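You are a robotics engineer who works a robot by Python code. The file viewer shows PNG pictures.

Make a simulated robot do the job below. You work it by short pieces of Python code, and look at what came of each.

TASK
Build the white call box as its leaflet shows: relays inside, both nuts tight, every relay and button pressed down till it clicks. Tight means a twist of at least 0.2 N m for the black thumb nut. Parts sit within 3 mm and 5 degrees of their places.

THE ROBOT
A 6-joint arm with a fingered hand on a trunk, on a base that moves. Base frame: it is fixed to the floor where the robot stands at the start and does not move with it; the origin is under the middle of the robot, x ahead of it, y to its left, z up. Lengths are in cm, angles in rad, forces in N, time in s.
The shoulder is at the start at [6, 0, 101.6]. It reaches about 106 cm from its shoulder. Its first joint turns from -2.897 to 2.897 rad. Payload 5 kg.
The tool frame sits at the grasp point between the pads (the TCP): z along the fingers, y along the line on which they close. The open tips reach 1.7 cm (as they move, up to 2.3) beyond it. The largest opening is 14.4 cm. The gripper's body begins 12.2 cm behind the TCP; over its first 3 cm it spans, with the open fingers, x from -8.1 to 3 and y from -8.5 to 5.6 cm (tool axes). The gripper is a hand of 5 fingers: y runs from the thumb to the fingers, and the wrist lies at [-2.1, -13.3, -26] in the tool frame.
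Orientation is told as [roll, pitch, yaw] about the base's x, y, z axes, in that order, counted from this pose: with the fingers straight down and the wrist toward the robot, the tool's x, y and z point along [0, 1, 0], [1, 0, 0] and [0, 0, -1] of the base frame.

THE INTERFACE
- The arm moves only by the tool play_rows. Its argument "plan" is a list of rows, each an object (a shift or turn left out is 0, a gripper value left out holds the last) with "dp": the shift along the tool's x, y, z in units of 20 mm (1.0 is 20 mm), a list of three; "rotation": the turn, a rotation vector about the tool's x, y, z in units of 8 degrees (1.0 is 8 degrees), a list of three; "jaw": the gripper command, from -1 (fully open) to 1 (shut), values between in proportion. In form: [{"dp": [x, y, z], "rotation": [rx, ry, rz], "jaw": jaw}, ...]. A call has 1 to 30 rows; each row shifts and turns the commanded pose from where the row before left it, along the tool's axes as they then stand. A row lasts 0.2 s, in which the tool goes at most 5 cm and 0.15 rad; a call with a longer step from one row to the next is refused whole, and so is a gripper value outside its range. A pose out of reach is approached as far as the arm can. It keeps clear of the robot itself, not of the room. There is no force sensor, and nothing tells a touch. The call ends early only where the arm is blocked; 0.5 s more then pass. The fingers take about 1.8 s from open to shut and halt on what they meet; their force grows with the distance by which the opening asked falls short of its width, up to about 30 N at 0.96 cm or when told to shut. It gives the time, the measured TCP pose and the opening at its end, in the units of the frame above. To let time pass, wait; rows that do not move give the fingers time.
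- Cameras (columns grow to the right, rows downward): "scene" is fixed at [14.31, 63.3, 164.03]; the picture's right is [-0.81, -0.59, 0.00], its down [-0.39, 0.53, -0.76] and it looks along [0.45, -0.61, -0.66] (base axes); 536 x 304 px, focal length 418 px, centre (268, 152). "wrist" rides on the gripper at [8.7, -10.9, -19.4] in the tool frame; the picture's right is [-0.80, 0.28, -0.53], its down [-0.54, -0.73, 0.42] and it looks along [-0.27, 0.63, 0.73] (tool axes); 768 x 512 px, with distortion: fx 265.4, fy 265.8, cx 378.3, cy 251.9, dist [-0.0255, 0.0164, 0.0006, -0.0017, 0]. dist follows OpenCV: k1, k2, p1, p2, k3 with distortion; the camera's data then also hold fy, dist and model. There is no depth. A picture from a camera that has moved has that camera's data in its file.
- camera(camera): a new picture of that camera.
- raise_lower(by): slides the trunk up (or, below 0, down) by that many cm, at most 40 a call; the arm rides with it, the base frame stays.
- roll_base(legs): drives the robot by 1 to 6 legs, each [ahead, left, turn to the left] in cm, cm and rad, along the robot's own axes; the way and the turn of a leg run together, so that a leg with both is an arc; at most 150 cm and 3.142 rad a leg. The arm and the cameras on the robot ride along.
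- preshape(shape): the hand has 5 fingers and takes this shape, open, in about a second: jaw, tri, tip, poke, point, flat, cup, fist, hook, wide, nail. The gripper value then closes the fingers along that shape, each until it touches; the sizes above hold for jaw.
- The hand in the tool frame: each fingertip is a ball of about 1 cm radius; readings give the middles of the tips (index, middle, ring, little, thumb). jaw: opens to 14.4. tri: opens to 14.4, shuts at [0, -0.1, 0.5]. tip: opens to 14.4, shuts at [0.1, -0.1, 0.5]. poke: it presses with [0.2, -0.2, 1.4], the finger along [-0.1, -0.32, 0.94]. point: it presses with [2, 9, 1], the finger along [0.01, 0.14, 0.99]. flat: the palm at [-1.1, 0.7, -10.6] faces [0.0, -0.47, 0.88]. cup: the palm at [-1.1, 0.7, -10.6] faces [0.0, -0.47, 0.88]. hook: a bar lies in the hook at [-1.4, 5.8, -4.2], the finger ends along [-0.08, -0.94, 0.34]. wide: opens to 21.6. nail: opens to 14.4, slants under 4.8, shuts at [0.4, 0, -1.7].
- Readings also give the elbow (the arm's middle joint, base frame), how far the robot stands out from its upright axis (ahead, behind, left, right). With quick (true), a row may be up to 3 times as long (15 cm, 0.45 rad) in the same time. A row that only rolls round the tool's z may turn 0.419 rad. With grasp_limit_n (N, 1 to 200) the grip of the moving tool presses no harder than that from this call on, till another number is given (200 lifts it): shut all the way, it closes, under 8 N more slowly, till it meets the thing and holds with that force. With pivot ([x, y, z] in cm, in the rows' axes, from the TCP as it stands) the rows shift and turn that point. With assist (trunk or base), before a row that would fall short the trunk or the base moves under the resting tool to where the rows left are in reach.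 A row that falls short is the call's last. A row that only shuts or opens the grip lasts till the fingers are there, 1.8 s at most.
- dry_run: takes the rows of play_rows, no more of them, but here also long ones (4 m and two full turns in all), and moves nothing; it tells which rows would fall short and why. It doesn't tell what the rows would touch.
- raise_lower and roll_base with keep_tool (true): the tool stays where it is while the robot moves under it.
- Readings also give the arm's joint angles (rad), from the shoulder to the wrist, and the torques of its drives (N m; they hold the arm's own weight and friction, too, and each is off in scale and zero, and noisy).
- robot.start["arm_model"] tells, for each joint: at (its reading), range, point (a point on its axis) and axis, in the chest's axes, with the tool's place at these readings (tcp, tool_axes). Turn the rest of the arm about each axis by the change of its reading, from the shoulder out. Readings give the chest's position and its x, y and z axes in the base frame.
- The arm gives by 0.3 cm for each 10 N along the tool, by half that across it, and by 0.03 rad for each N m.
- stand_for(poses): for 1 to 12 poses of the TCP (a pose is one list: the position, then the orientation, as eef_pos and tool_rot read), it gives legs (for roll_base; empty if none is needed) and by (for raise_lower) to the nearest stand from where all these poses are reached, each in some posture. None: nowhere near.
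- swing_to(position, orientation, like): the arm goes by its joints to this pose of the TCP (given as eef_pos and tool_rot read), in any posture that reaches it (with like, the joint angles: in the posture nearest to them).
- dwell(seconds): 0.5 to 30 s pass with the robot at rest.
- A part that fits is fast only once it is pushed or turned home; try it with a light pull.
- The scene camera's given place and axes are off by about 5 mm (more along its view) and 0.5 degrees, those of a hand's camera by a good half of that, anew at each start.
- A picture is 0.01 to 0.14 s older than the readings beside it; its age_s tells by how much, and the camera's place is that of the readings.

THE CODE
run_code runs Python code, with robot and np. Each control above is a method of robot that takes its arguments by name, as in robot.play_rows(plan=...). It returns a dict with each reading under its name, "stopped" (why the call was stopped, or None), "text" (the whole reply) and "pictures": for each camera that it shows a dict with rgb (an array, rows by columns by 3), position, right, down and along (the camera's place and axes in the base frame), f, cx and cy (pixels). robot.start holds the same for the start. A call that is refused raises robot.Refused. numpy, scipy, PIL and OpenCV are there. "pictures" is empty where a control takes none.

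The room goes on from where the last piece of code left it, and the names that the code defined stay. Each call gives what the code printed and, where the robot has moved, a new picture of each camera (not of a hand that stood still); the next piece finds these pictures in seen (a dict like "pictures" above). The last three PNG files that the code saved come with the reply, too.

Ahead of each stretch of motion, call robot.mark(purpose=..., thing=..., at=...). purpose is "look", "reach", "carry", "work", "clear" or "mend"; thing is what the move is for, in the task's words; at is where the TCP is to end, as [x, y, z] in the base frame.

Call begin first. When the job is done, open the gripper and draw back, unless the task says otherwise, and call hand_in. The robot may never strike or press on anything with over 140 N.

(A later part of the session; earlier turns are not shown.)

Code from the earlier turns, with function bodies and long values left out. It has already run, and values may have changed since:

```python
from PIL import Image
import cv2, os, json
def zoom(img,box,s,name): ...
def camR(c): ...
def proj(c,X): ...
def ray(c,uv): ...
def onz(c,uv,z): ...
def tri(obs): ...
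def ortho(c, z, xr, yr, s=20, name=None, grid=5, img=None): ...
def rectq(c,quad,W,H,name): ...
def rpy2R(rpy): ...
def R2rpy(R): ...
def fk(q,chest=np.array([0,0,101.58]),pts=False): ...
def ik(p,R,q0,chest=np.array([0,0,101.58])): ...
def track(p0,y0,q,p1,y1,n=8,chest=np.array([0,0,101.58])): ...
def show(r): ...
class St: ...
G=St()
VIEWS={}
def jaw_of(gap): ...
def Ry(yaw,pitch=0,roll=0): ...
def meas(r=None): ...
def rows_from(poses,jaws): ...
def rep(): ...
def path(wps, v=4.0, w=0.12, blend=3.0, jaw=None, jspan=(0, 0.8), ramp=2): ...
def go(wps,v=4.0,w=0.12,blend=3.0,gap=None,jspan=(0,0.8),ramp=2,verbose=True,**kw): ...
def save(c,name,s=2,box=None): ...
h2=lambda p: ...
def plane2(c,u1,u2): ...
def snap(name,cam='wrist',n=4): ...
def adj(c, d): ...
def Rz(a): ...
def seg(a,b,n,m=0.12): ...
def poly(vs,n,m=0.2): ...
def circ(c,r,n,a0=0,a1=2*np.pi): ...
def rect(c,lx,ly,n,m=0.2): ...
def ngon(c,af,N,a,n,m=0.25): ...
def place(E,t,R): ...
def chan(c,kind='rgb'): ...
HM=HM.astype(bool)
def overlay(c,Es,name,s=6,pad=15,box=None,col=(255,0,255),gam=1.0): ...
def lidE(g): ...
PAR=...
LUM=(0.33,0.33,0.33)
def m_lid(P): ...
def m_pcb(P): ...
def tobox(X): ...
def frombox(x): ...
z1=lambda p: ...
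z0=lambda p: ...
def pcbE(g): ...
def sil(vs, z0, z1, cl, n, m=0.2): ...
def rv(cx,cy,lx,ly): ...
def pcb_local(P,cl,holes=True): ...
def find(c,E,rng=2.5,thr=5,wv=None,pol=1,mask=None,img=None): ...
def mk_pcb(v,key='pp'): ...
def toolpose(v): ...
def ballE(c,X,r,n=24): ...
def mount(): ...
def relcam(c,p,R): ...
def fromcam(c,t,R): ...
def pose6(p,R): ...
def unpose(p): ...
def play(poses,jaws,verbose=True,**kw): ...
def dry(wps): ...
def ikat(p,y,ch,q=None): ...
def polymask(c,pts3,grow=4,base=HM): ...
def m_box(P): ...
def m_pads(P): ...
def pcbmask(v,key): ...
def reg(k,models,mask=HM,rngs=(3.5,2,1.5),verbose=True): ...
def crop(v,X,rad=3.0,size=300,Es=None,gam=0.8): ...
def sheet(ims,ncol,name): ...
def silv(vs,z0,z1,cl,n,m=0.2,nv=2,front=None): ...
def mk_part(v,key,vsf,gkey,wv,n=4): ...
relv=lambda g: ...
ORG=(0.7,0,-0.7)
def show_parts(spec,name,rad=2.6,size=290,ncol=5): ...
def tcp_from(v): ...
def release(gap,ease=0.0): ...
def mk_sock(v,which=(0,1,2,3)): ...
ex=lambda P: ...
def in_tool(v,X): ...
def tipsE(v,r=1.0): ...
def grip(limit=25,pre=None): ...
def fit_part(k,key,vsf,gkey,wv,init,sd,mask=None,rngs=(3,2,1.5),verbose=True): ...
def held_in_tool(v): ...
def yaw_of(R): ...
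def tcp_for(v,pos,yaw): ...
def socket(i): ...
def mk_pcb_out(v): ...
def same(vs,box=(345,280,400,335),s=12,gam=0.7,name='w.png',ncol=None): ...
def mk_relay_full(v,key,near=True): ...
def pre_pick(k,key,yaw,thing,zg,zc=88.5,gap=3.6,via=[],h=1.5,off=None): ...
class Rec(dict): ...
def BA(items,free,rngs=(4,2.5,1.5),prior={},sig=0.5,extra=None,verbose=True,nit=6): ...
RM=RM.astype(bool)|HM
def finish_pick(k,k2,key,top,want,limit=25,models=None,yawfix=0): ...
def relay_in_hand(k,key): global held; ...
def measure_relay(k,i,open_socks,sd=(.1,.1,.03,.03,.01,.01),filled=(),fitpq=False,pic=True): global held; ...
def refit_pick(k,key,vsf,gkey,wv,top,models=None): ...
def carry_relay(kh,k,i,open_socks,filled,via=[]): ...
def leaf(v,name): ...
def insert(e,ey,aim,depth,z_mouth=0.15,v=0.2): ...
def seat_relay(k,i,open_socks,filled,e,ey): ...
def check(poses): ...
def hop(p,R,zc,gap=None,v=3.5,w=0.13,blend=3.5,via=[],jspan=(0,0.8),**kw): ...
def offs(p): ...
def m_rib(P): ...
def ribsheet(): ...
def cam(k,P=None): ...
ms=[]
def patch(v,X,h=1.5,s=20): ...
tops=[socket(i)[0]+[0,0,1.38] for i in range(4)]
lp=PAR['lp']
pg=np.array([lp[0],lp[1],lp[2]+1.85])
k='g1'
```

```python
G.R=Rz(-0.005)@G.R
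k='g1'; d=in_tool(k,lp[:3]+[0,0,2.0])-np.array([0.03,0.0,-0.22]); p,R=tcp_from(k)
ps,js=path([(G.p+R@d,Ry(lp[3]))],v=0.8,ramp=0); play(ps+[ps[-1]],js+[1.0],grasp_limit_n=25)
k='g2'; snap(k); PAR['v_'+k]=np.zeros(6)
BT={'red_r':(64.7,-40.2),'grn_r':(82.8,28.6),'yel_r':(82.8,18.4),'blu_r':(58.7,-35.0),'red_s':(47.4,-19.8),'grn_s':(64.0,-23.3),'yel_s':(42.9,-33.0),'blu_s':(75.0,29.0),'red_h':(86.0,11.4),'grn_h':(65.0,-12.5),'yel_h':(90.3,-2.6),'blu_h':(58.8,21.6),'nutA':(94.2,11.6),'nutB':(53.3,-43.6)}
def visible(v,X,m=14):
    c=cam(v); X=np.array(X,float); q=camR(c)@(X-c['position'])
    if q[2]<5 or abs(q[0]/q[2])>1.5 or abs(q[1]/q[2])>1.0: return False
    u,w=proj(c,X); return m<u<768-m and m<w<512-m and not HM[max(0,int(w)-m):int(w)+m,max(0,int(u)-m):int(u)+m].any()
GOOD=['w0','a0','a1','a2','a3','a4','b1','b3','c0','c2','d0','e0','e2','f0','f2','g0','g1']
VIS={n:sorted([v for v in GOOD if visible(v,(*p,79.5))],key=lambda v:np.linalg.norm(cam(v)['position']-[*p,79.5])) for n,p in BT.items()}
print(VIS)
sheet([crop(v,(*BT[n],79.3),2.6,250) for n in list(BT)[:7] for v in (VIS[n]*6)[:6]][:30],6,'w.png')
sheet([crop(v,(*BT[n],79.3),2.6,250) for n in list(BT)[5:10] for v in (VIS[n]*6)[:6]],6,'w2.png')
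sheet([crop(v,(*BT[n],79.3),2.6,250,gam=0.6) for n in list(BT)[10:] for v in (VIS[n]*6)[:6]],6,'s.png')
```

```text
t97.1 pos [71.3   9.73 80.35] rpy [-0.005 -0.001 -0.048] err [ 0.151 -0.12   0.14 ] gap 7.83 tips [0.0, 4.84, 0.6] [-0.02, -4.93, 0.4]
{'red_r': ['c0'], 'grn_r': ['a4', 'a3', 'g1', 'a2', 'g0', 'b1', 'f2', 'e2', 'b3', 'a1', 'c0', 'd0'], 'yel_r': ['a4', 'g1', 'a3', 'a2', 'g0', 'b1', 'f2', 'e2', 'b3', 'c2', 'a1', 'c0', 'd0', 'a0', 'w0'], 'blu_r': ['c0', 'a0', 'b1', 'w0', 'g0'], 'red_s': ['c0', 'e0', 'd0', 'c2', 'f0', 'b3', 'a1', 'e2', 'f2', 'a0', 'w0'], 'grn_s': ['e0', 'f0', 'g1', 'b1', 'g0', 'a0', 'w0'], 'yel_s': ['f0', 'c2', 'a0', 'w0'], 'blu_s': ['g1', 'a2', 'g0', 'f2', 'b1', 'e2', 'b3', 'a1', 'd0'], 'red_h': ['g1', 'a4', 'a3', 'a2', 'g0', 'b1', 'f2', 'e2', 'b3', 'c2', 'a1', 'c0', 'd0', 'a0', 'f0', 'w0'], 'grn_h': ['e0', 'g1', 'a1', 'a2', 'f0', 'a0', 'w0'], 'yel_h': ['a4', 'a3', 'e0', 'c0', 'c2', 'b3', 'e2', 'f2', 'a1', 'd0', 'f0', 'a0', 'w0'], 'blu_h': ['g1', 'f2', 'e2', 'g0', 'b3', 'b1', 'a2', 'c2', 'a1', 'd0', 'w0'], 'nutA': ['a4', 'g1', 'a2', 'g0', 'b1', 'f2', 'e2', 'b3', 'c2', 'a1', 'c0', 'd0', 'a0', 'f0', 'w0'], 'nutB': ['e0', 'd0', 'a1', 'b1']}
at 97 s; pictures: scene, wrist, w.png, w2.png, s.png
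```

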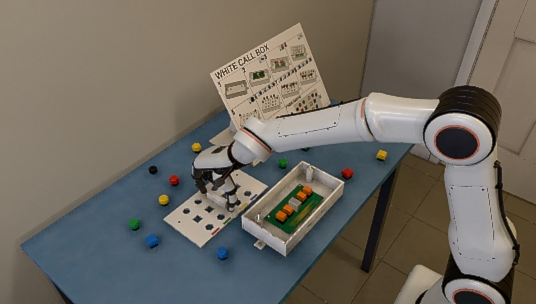

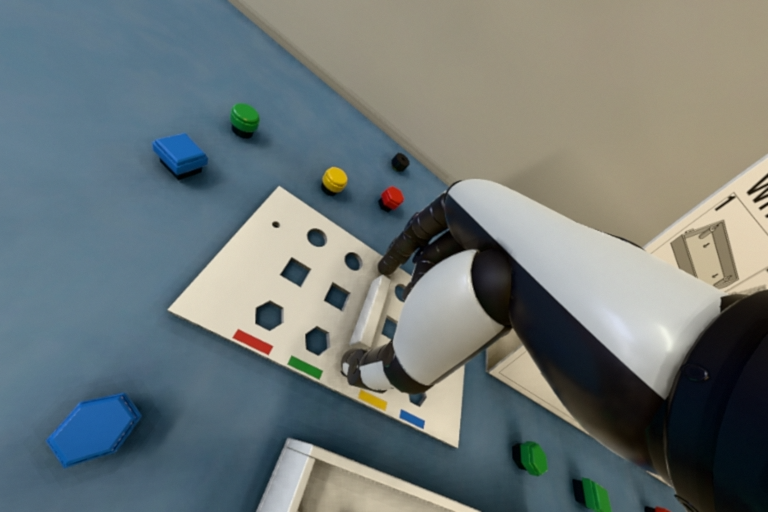

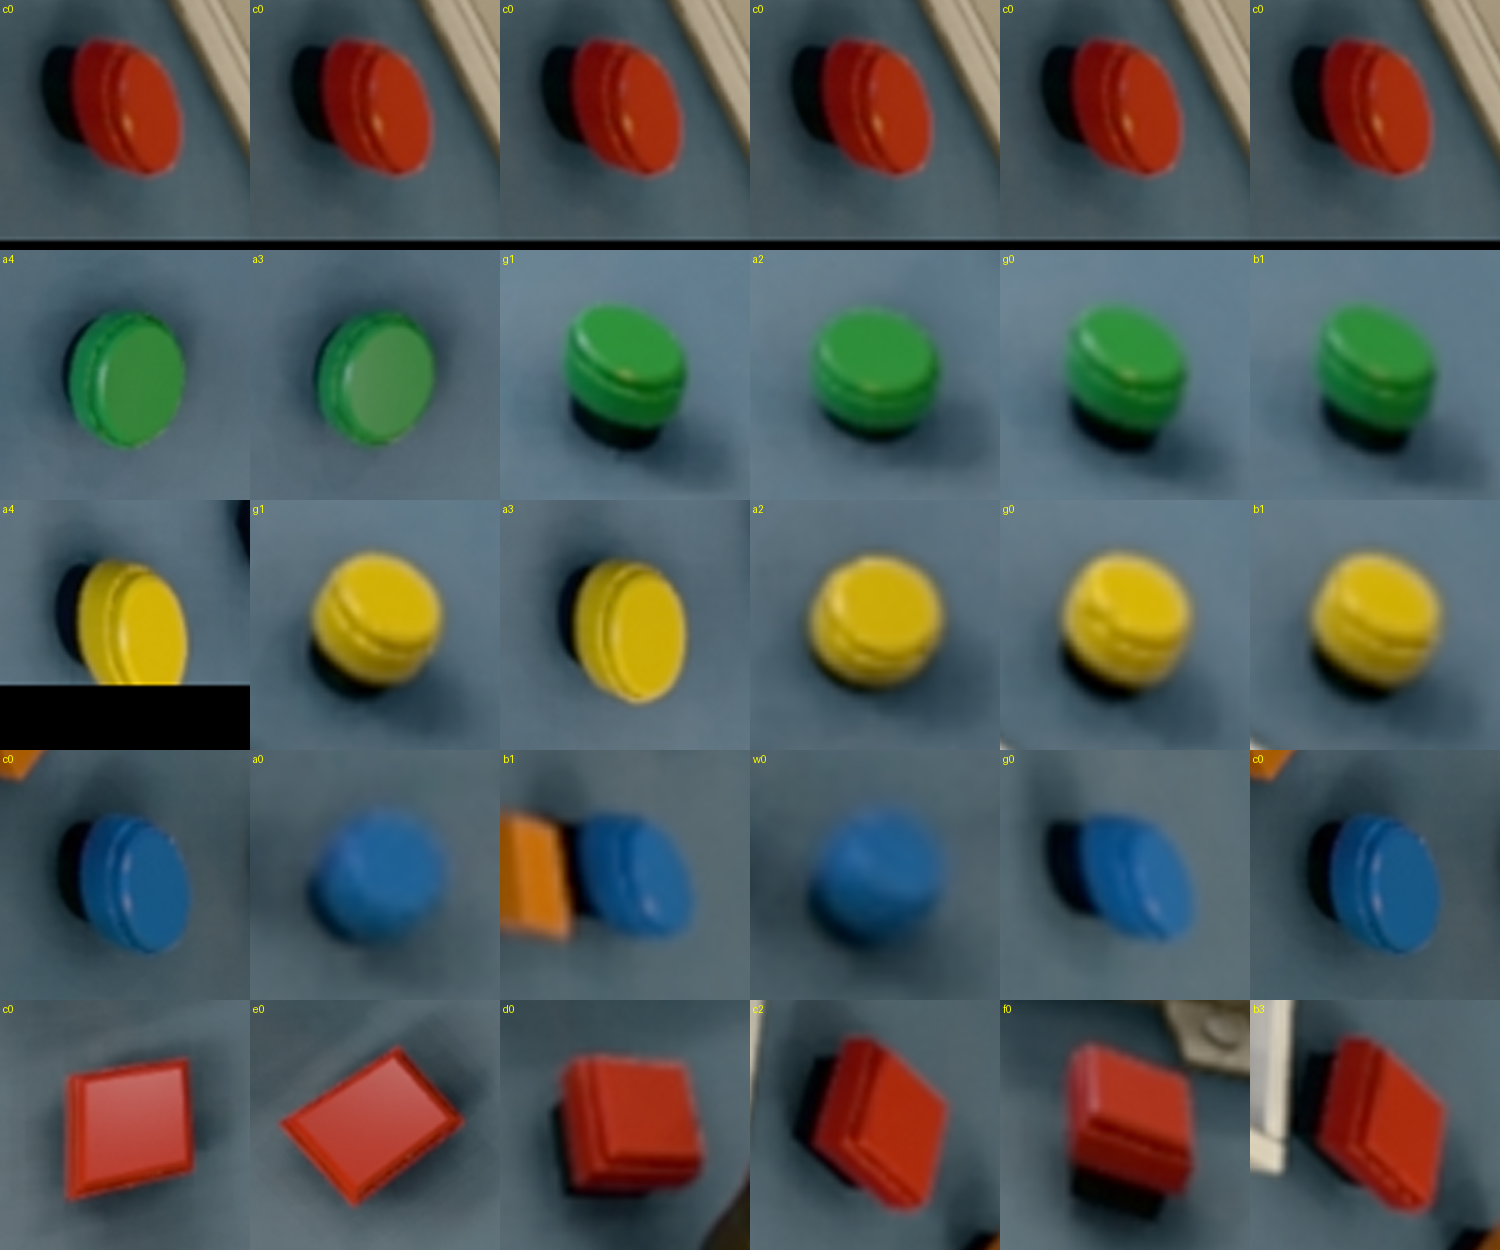

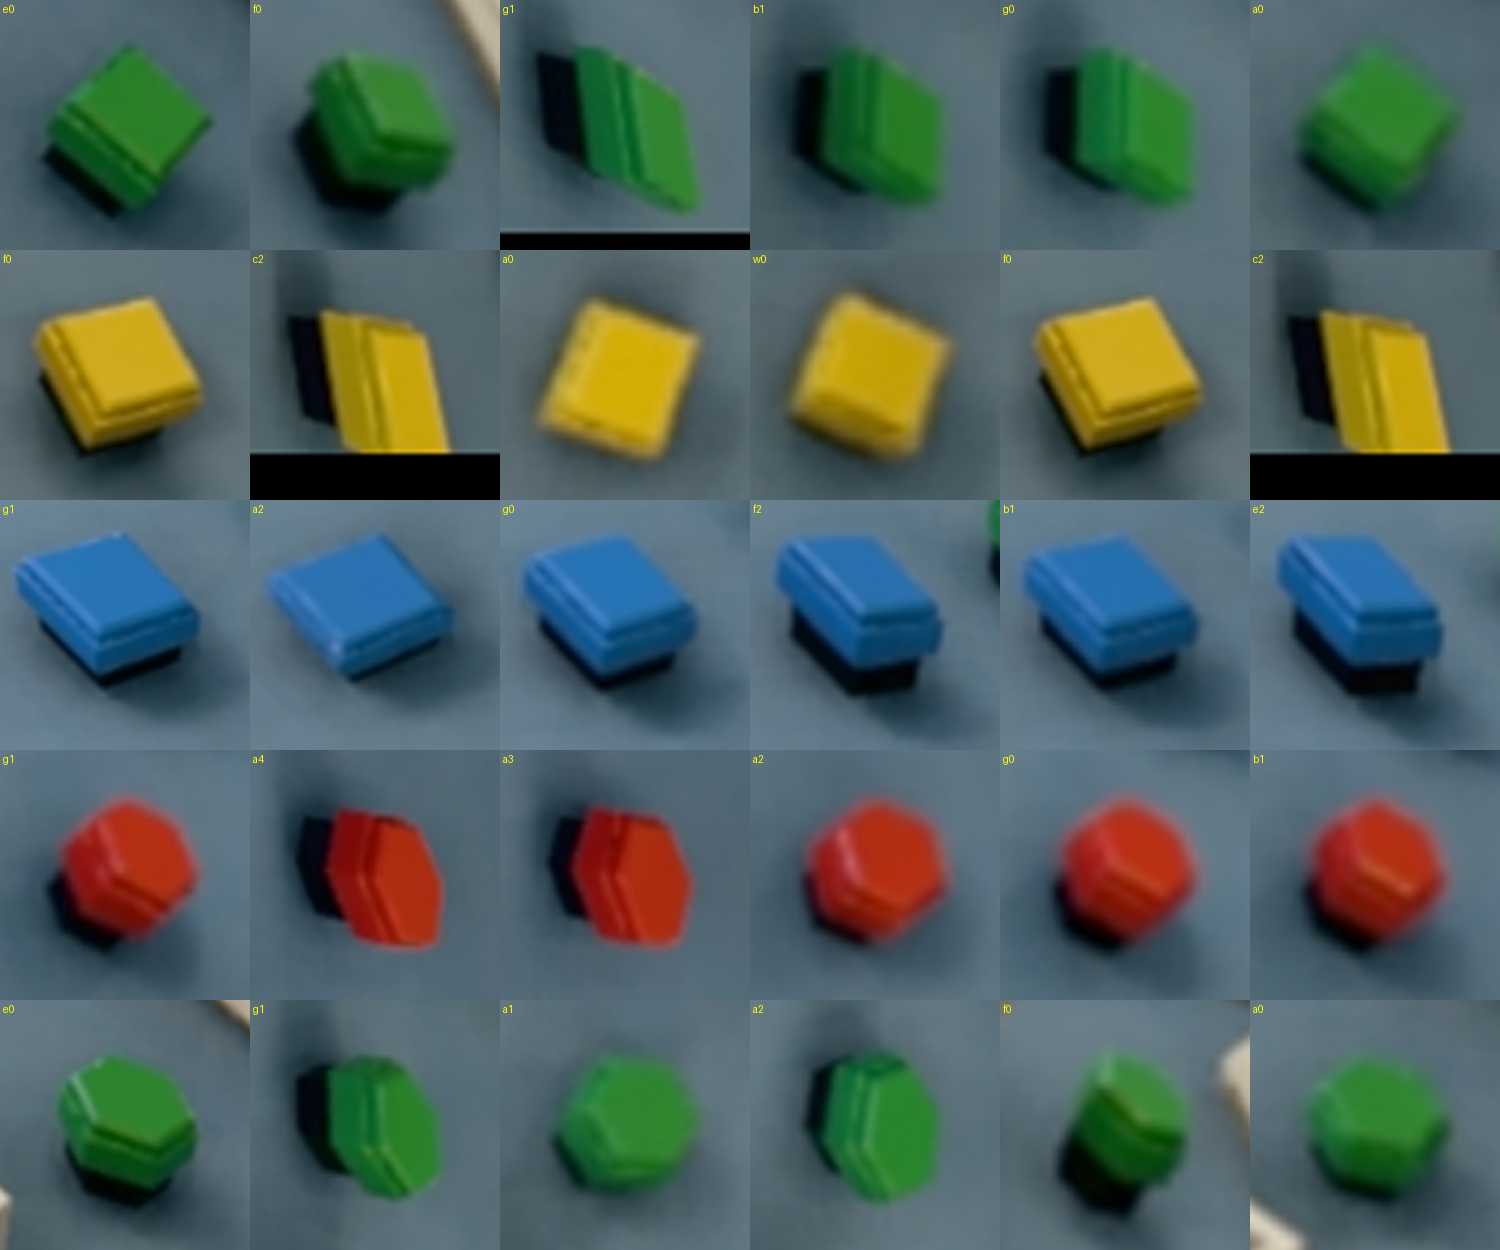

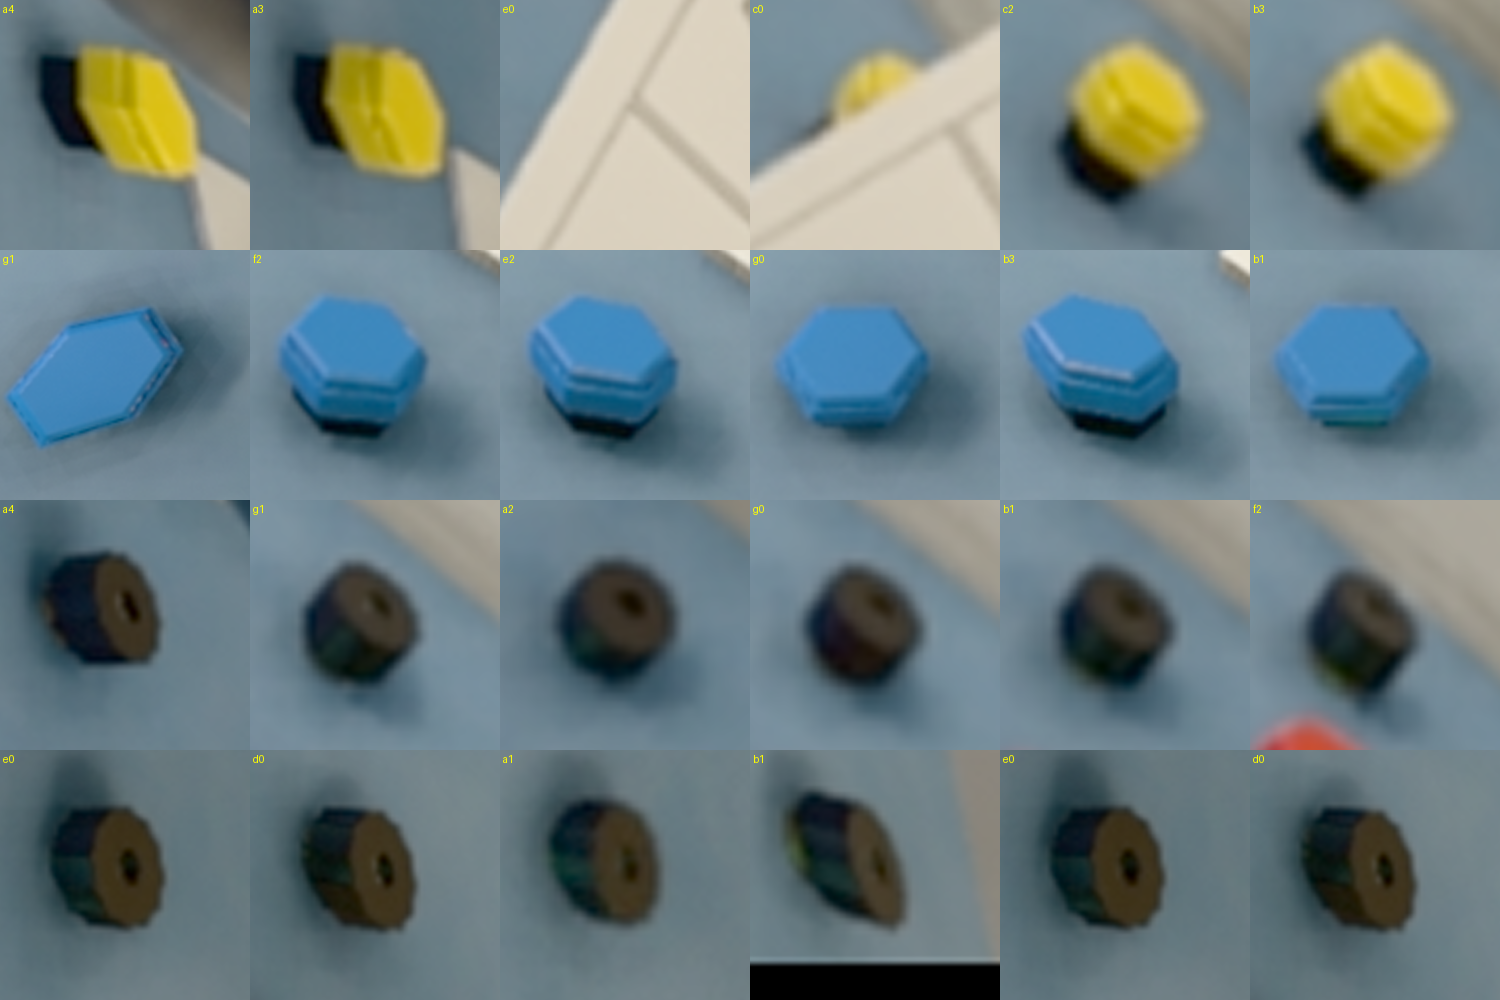

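```python
print(G.r['text'])
k='g2'; reg(k,[m_box],HM); snap('g2b'); PAR['v_g2b']=PAR['v_g2']
PAR['lq']=pose6(*unpose(PAR['lp']))
def m_lidq(P):
    E,pol=lidE(P['lg']); return place(E,*unpose(P['lq'])),pol,LUM
BA([(k,m_lidq,HM)],['lq'],(4,2,1.3)); print(PAR['lp'])
same(['g1','g2','g2b'],box=(325,235,425,405),s=5,gam=0.8)
sc=snap('sc2','scene',8); zoom(sc['rgb'],(170,130,290,240),9,'s.png')
```

```text
t: 97.1
eef_pos: [71.3, 9.73, 80.35]
tool_rot: [-0.005, -0.001, -0.048]
finger_gap: 7.83
shape: tip
fingertips: [[0.0, 4.84, 0.6], [-1.31, -0.5, -6.67], [-3.6, -0.99, -7.81], [-5.16, -1.29, -8.77], [-0.02, -4.93, 0.4]]
joint angles: [-0.124, 0.251, 0.0, 1.852, -0.389, 0.475, 0.262]
joint torques: [-0.21, -22.78, 0.4, -15.04, -0.32, -1.62, -0.06]
elbow: [20.7, 3.62, 123.6]
joints allow a turn about the tool's z of: [2.269, 0.0]
trunk travel left (down, up): [-31.4, 27.6]
robot x, y, heading: [1.65, 1.95, -0.001]
stands out: [76.9, 31.9, 31.9, 31.9]
chest position: [2.29, 2.12, 90.55]
chest axes: [[1.0, 0.0003, -0.0009], [-0.0003, 1.0, -0.0006], [0.0009, 0.0006, 1.0]]
g2/m_box n24 0.25
v_g2 [-0.0418  0.0438  0.0221 -0.0003  0.0001  0.0005] sd [0.037 0.065 0.077 0.002 0.002 0.001]
g2/m_lidq n162 0.16
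lq [71.1909  9.7804 78.3087 -0.0493 -0.0031 -0.0036] sd [0.008 0.006 0.014 0.001 0.002 0.003]
[71.212  9.781 78.248 -0.049]
at 97 s; pictures: w.png, s.png
```

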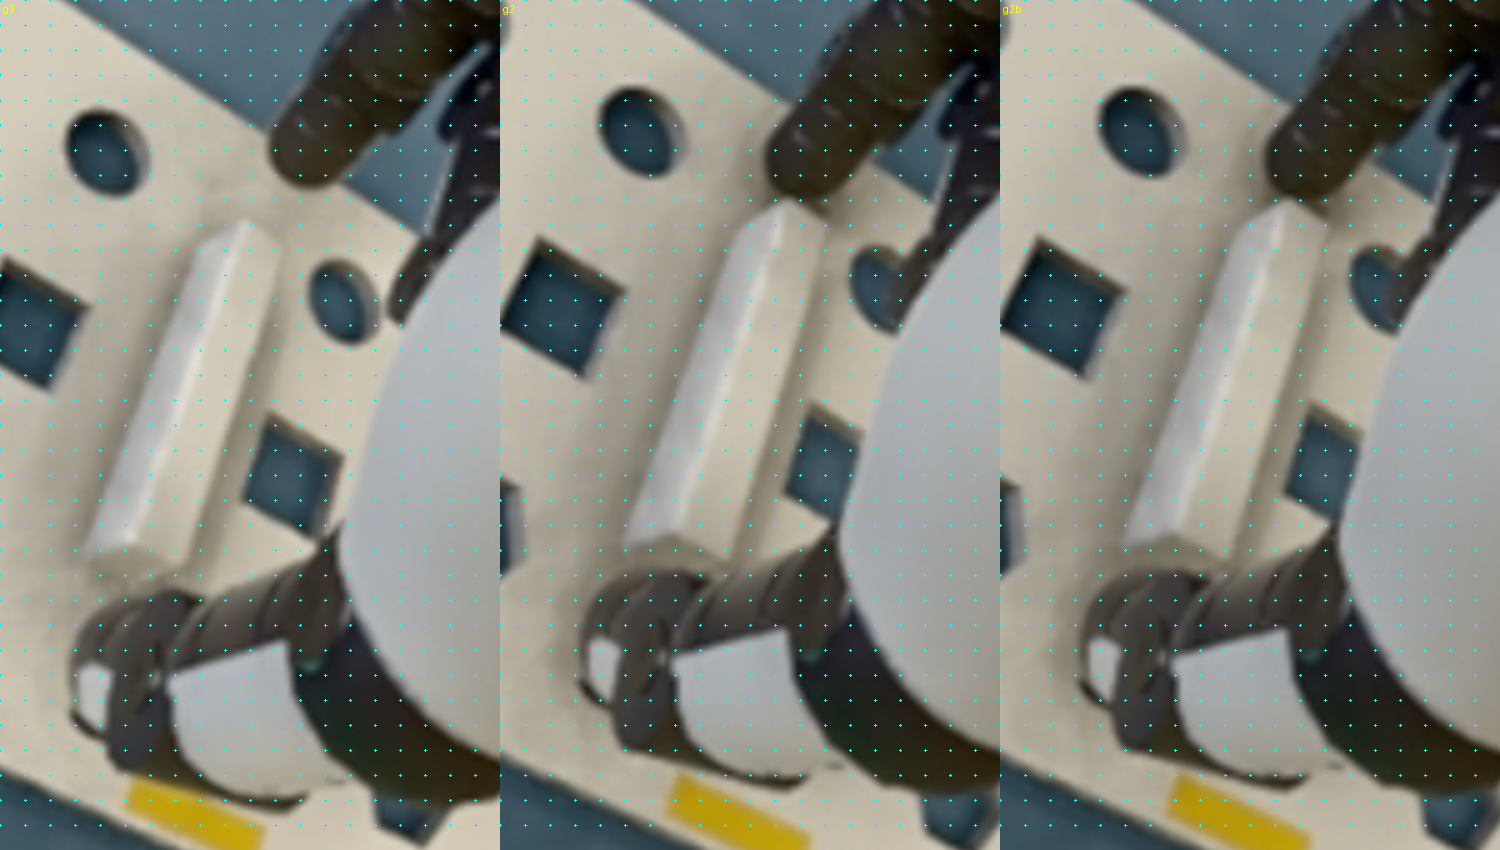

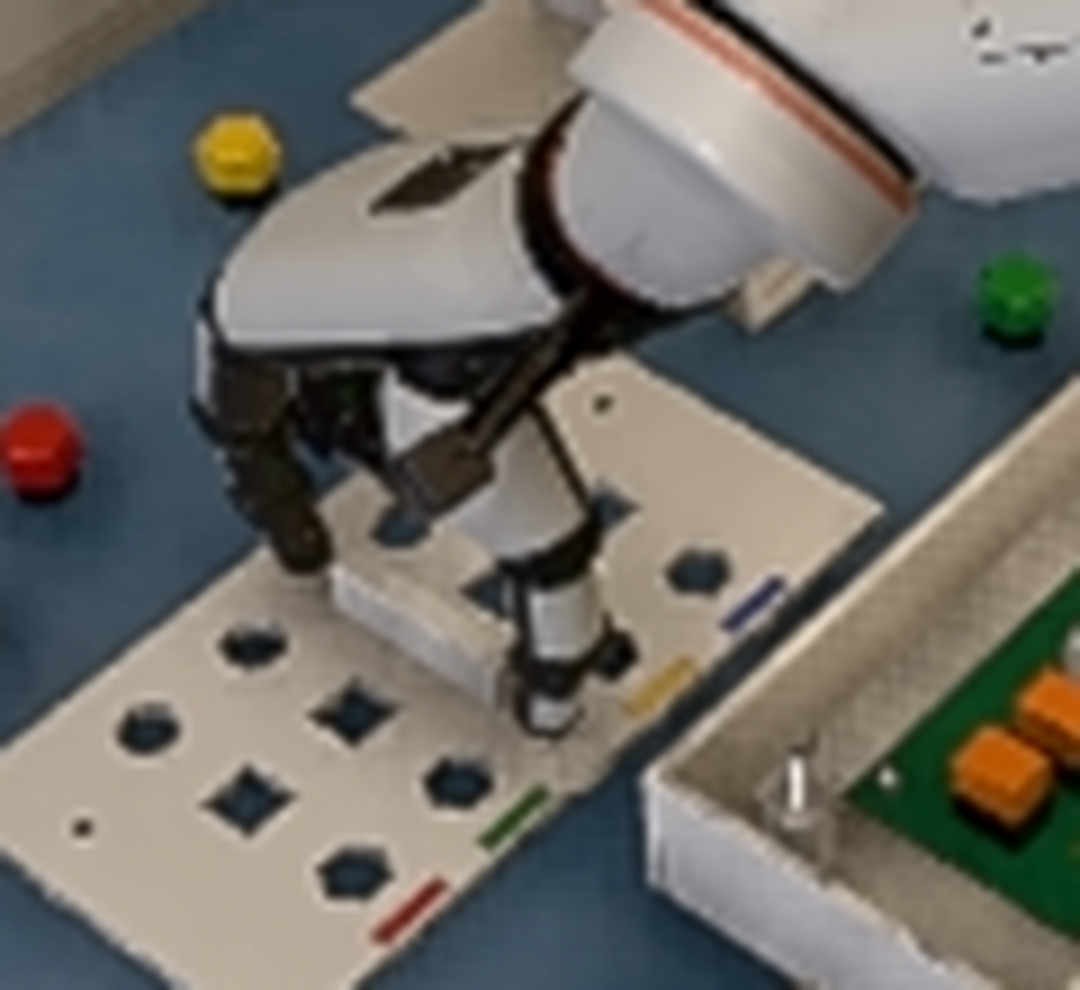

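```python
for v in ('g0','g1','g2','a3','a4','a5','c0','c1','d0','d1','e0','e1','f0','f1'):
    rd=VIEWS[v]['rd']; p,R=tcp_from(v); print(v,rd['joint torques'],'tcp z %.2f'%p[2],'cmd %.2f'%VIEWS[v]['cmd'][0][2],rd['eef_pos'][2],rd['fingertips'][0],rd['fingertips'][4])
```

```text
g0 [-0.1, -18.29, -0.56, -17.52, -0.27, -2.14, -0.01] tcp z 88.47 cmd 88.50 88.53 [-0.06, 4.75, 0.58] [0.01, -4.94, 0.42]
g1 [0.24, -25.11, 0.34, -17.32, -0.36, -2.07, -0.03] tcp z 81.72 cmd 81.90 81.81 [-0.02, 5.42, 0.62] [0.01, -5.44, 0.38]
g2 [-0.21, -22.78, 0.4, -15.04, -0.32, -1.62, -0.06] tcp z 80.32 cmd 80.21 80.35 [0.0, 4.84, 0.6] [-0.02, -4.93, 0.4]
a3 [0.47, -36.46, 0.0, -17.69, -0.97, -2.19, 0.03] tcp z 84.68 cmd 85.00 84.82 [0.1, 3.3, 0.66] [-0.05, -3.3, 0.31]
a4 [-0.54, -36.47, -0.43, -18.95, -0.99, -2.05, 0.03] tcp z 80.09 cmd 80.25 80.05 [0.1, 3.3, 0.66] [-0.05, -3.3, 0.31]
a5 [0.14, -36.91, 0.17, -18.67, -1.1, -2.11, 0.01] tcp z 80.15 cmd 80.25 80.19 [0.11, 2.18, 0.49] [0.02, -2.41, 0.34]
c0 [-0.37, -25.17, -0.55, -15.33, 1.86, 0.71, -0.01] tcp z 80.25 cmd 80.15 80.34 [-0.02, 2.81, 0.58] [0.03, -2.98, 0.35]
c1 [-0.18, -25.24, -0.37, -14.9, 1.92, 0.83, -0.1] tcp z 80.07 cmd 79.95 80.17 [0.08, 1.64, 0.66] [0.0, -1.97, 0.34]
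d0 [-0.04, -21.98, -0.01, -14.81, 2.06, 1.09, 0.06] tcp z 81.48 cmd 81.52 81.41 [-0.01, 2.8, 0.54] [-0.03, -2.98, 0.37]
d1 [-0.18, -21.3, -0.16, -14.94, 1.93, 1.14, -0.02] tcp z 80.08 cmd 80.03 80.09 [0.15, 1.63, 0.52] [-0.11, -1.82, 0.32]
e0 [-0.17, -25.3, 0.01, -16.7, 1.45, -0.3, -0.05] tcp z 81.42 cmd 81.52 81.49 [0.07, 2.73, 0.61] [0.01, -2.91, 0.37]
e1 [0.23, -24.9, 0.47, -16.25, 1.39, -0.24, 0.08] tcp z 80.18 cmd 80.09 80.22 [0.06, 1.54, 0.62] [0.06, -2.05, 0.38]
f0 [0.41, -31.41, -0.05, -14.87, 2.12, 1.3, -0.05] tcp z 81.49 cmd 81.52 81.47 [0.01, 2.98, 0.6] [0.12, -2.87, 0.41]
f1 [0.48, -31.57, 0.0, -15.3, 1.95, 1.43, -0.02] tcp z 80.05 cmd 80.02 79.99 [0.09, 1.58, 0.49] [0.08, -1.94, 0.45]
at 97 s; pictures: none, as the robot has not moved
```

```python
robot.mark(purpose='mend',thing='lid',at=(G.p+[0,0,0.42]).tolist())
p=G.p+[-0.03,0,0.42]
play([(p,G.R),(p,G.R),(p,G.R),(p,G.R)],[1.0]*4,grasp_limit_n=25); print(G.r['joint torques'])
k='g3'; snap(k); reg(k,[m_box],HM)
BA([(k,m_lidq,HM)],['lq'],(4,2,1.3)); print(tcp_from(k)[0])
same(['g2','g3'],box=(325,235,425,405),s=5,gam=0.8)
```

```text
t98.5 pos [71.15  9.71 80.69] rpy [-0.006  0.001 -0.049] err [ 0.031 -0.14   0.06 ] gap 5.59 tips [0.0, 3.69, 0.48] [0.03, -4.07, 0.38]
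[0.29, -24.65, 0.32, -16.84, -0.57, -1.88, -0.11]
g3/m_box n25 0.23
v_g3 [-0.0279 -0.0398  0.0611  0.0003 -0.      0.0002] sd [0.037 0.064 0.077 0.002 0.002 0.001]
g3/m_lidq n164 0.17
lq [71.1766  9.7497 78.1816 -0.0465  0.0007 -0.0002] sd [0.008 0.006 0.014 0.001 0.002 0.003]
[71.199  9.806 80.511]
at 99 s; pictures: scene, wrist, w.png
```

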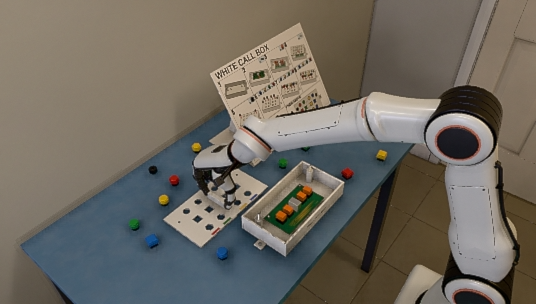

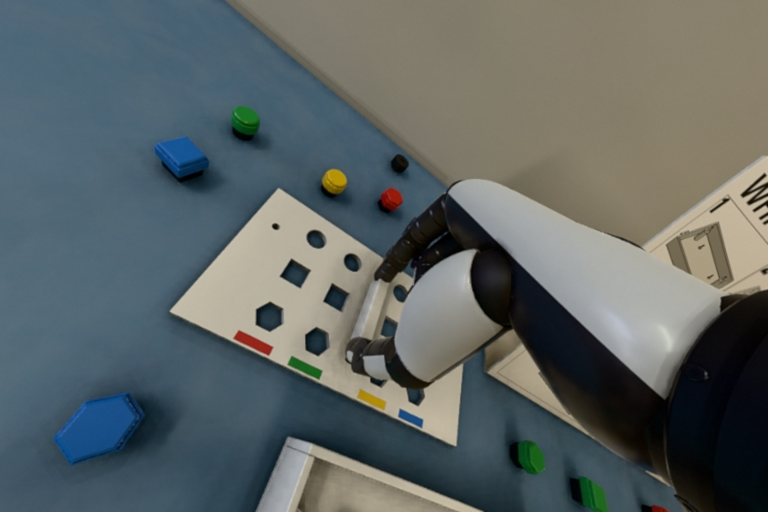

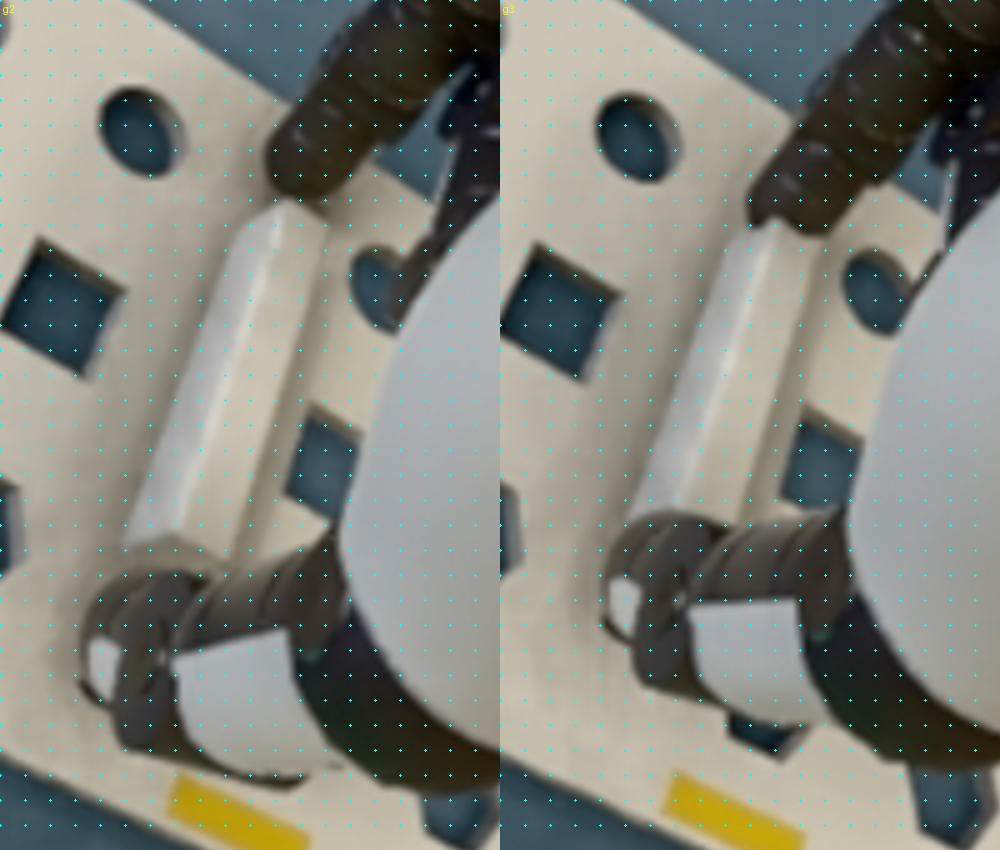

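```python
X,e=tri([(cam('sc2'),np.array((302,545))/9+(170,130)-.5),(cam('g2'),np.array((306,158))/5+(325,235)-.5)]); print('index centre g2',X,e,'in tool',in_tool('g2',X))
sc=snap('sc3','scene',12)
p,R=tcp_from('g3'); ft=np.array(G.r['fingertips'])
Es=[np.vstack([ballE(cam('sc3'),p+R@ft[i],1.0) for i in (0,4)]),m_rib(PAR)[0]]
p2,R2=tcp_from('g2'); ft2=np.array(VIEWS['g2']['rd']['fingertips'])
Es2=[np.vstack([ballE(cam('sc3'),p2+R2@ft2[i],1.0) for i in (0,4)]),m_rib(PAR)[0]]
sheet([crop('sc2',lp[:3]+[0,0,2],6.5,750,Es2),crop('sc3',lp[:3]+[0,0,2],6.5,750,Es)],2,'s.png')
sheet([crop('g3',lp[:3]+[s,0,2],2.5,700,[tipsE('g3'),m_rib(PAR)[0]],gam=0.6) for s in (3.5,-3.5)],2,'w.png')
```

```text
index centre g2 [76.22   9.733 79.673] [array([0.1, 0.1]), array([ 0.3, -0.2])] in tool [0.197 4.954 0.669]
at 99 s; pictures: s.png, w.png
```

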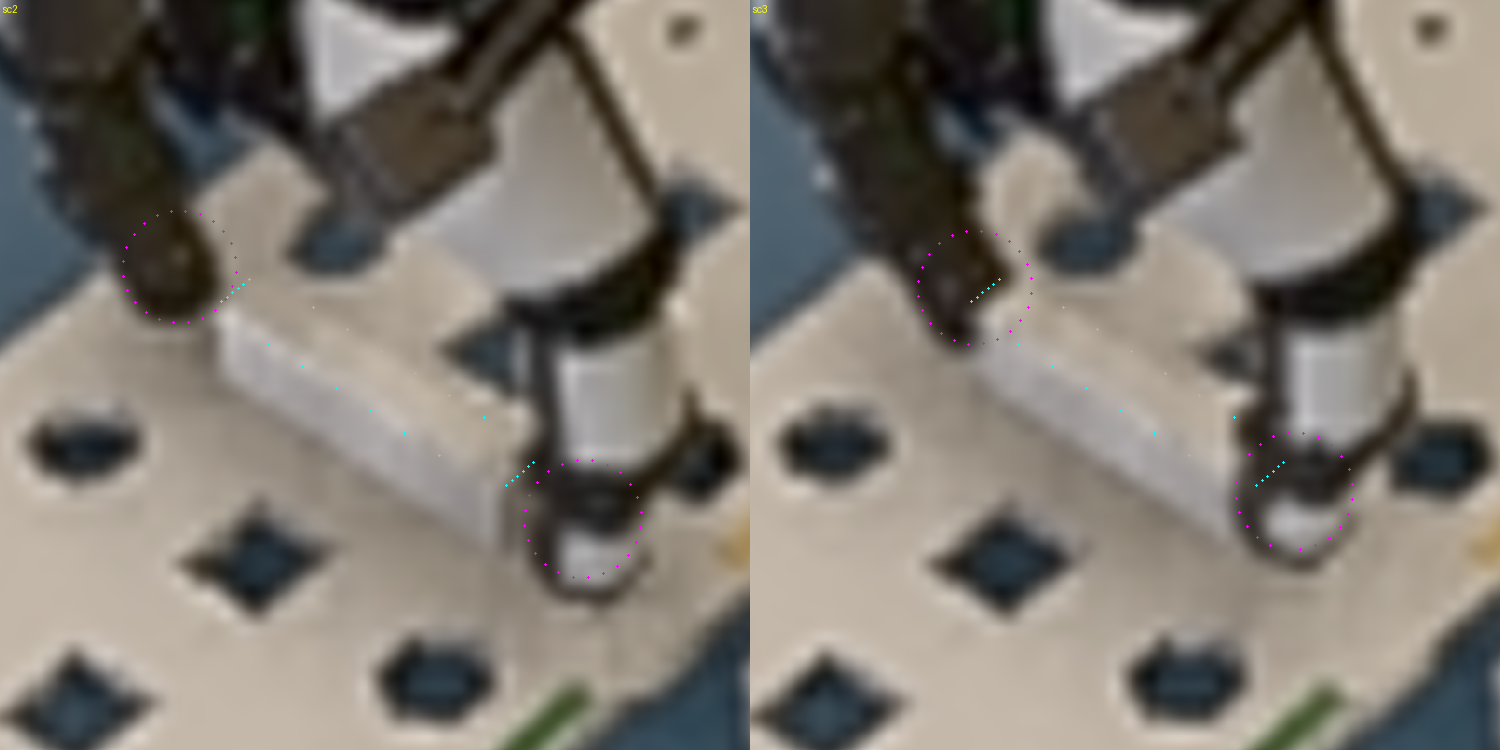

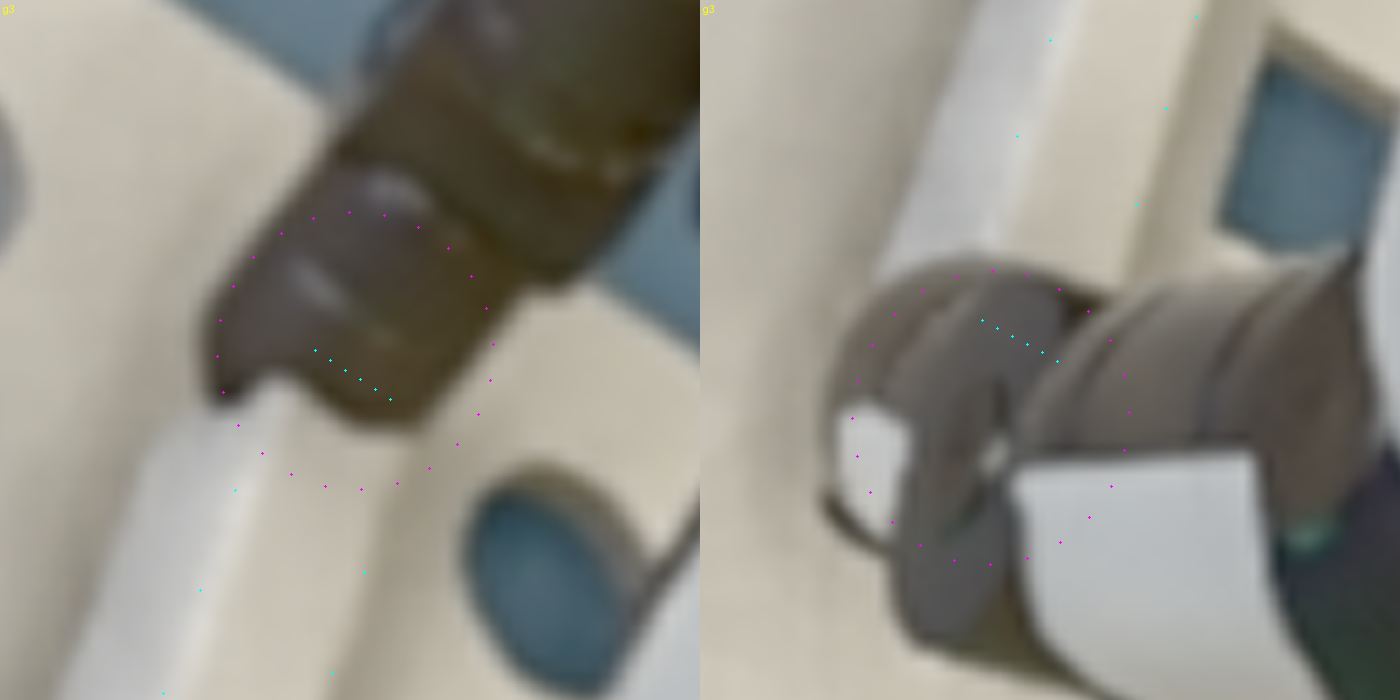

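```python
held=relcam(cam('g3'),*unpose(PAR['lq']))
robot.mark(purpose='carry',thing='lid',at=[52.9,-0.4,85.2])
go([(G.p+[0,0,0.7],G.R)],v=0.35,ramp=0); print(G.r['joint torques'])
k='g4'; snap(k); reg(k,[m_box],HM,verbose=False)
PAR['lq']=pose6(*fromcam(cam(k),*held)); q0=PAR['lq'].copy()
BA([(k,m_lidq,HM)],['lq'],(6,3,2,1.3)); print('slip',PAR['lq']-q0)
same(['g3','g4'],box=(325,235,425,405),s=5,gam=0.8)
```

```text
t99.5 pos [71.28  9.59 81.  ] rpy [-0.005  0.002 -0.047] err [ 0.161 -0.26  -0.33 ] gap 5.53 tips [0.04, 3.86, 0.49] [0.03, -4.07, 0.38]
[0.27, -26.53, 0.37, -18.54, -0.23, -2.21, 0.01]
g4/m_lidq n164 0.16
lq [71.1969  9.7133 78.5518 -0.041   0.0018  0.0004] sd [0.008 0.006 0.014 0.001 0.002 0.003]
slip [ 0.027  0.007 -0.021  0.005  0.004 -0.003]
at 99 s; pictures: scene, wrist, w.png
```

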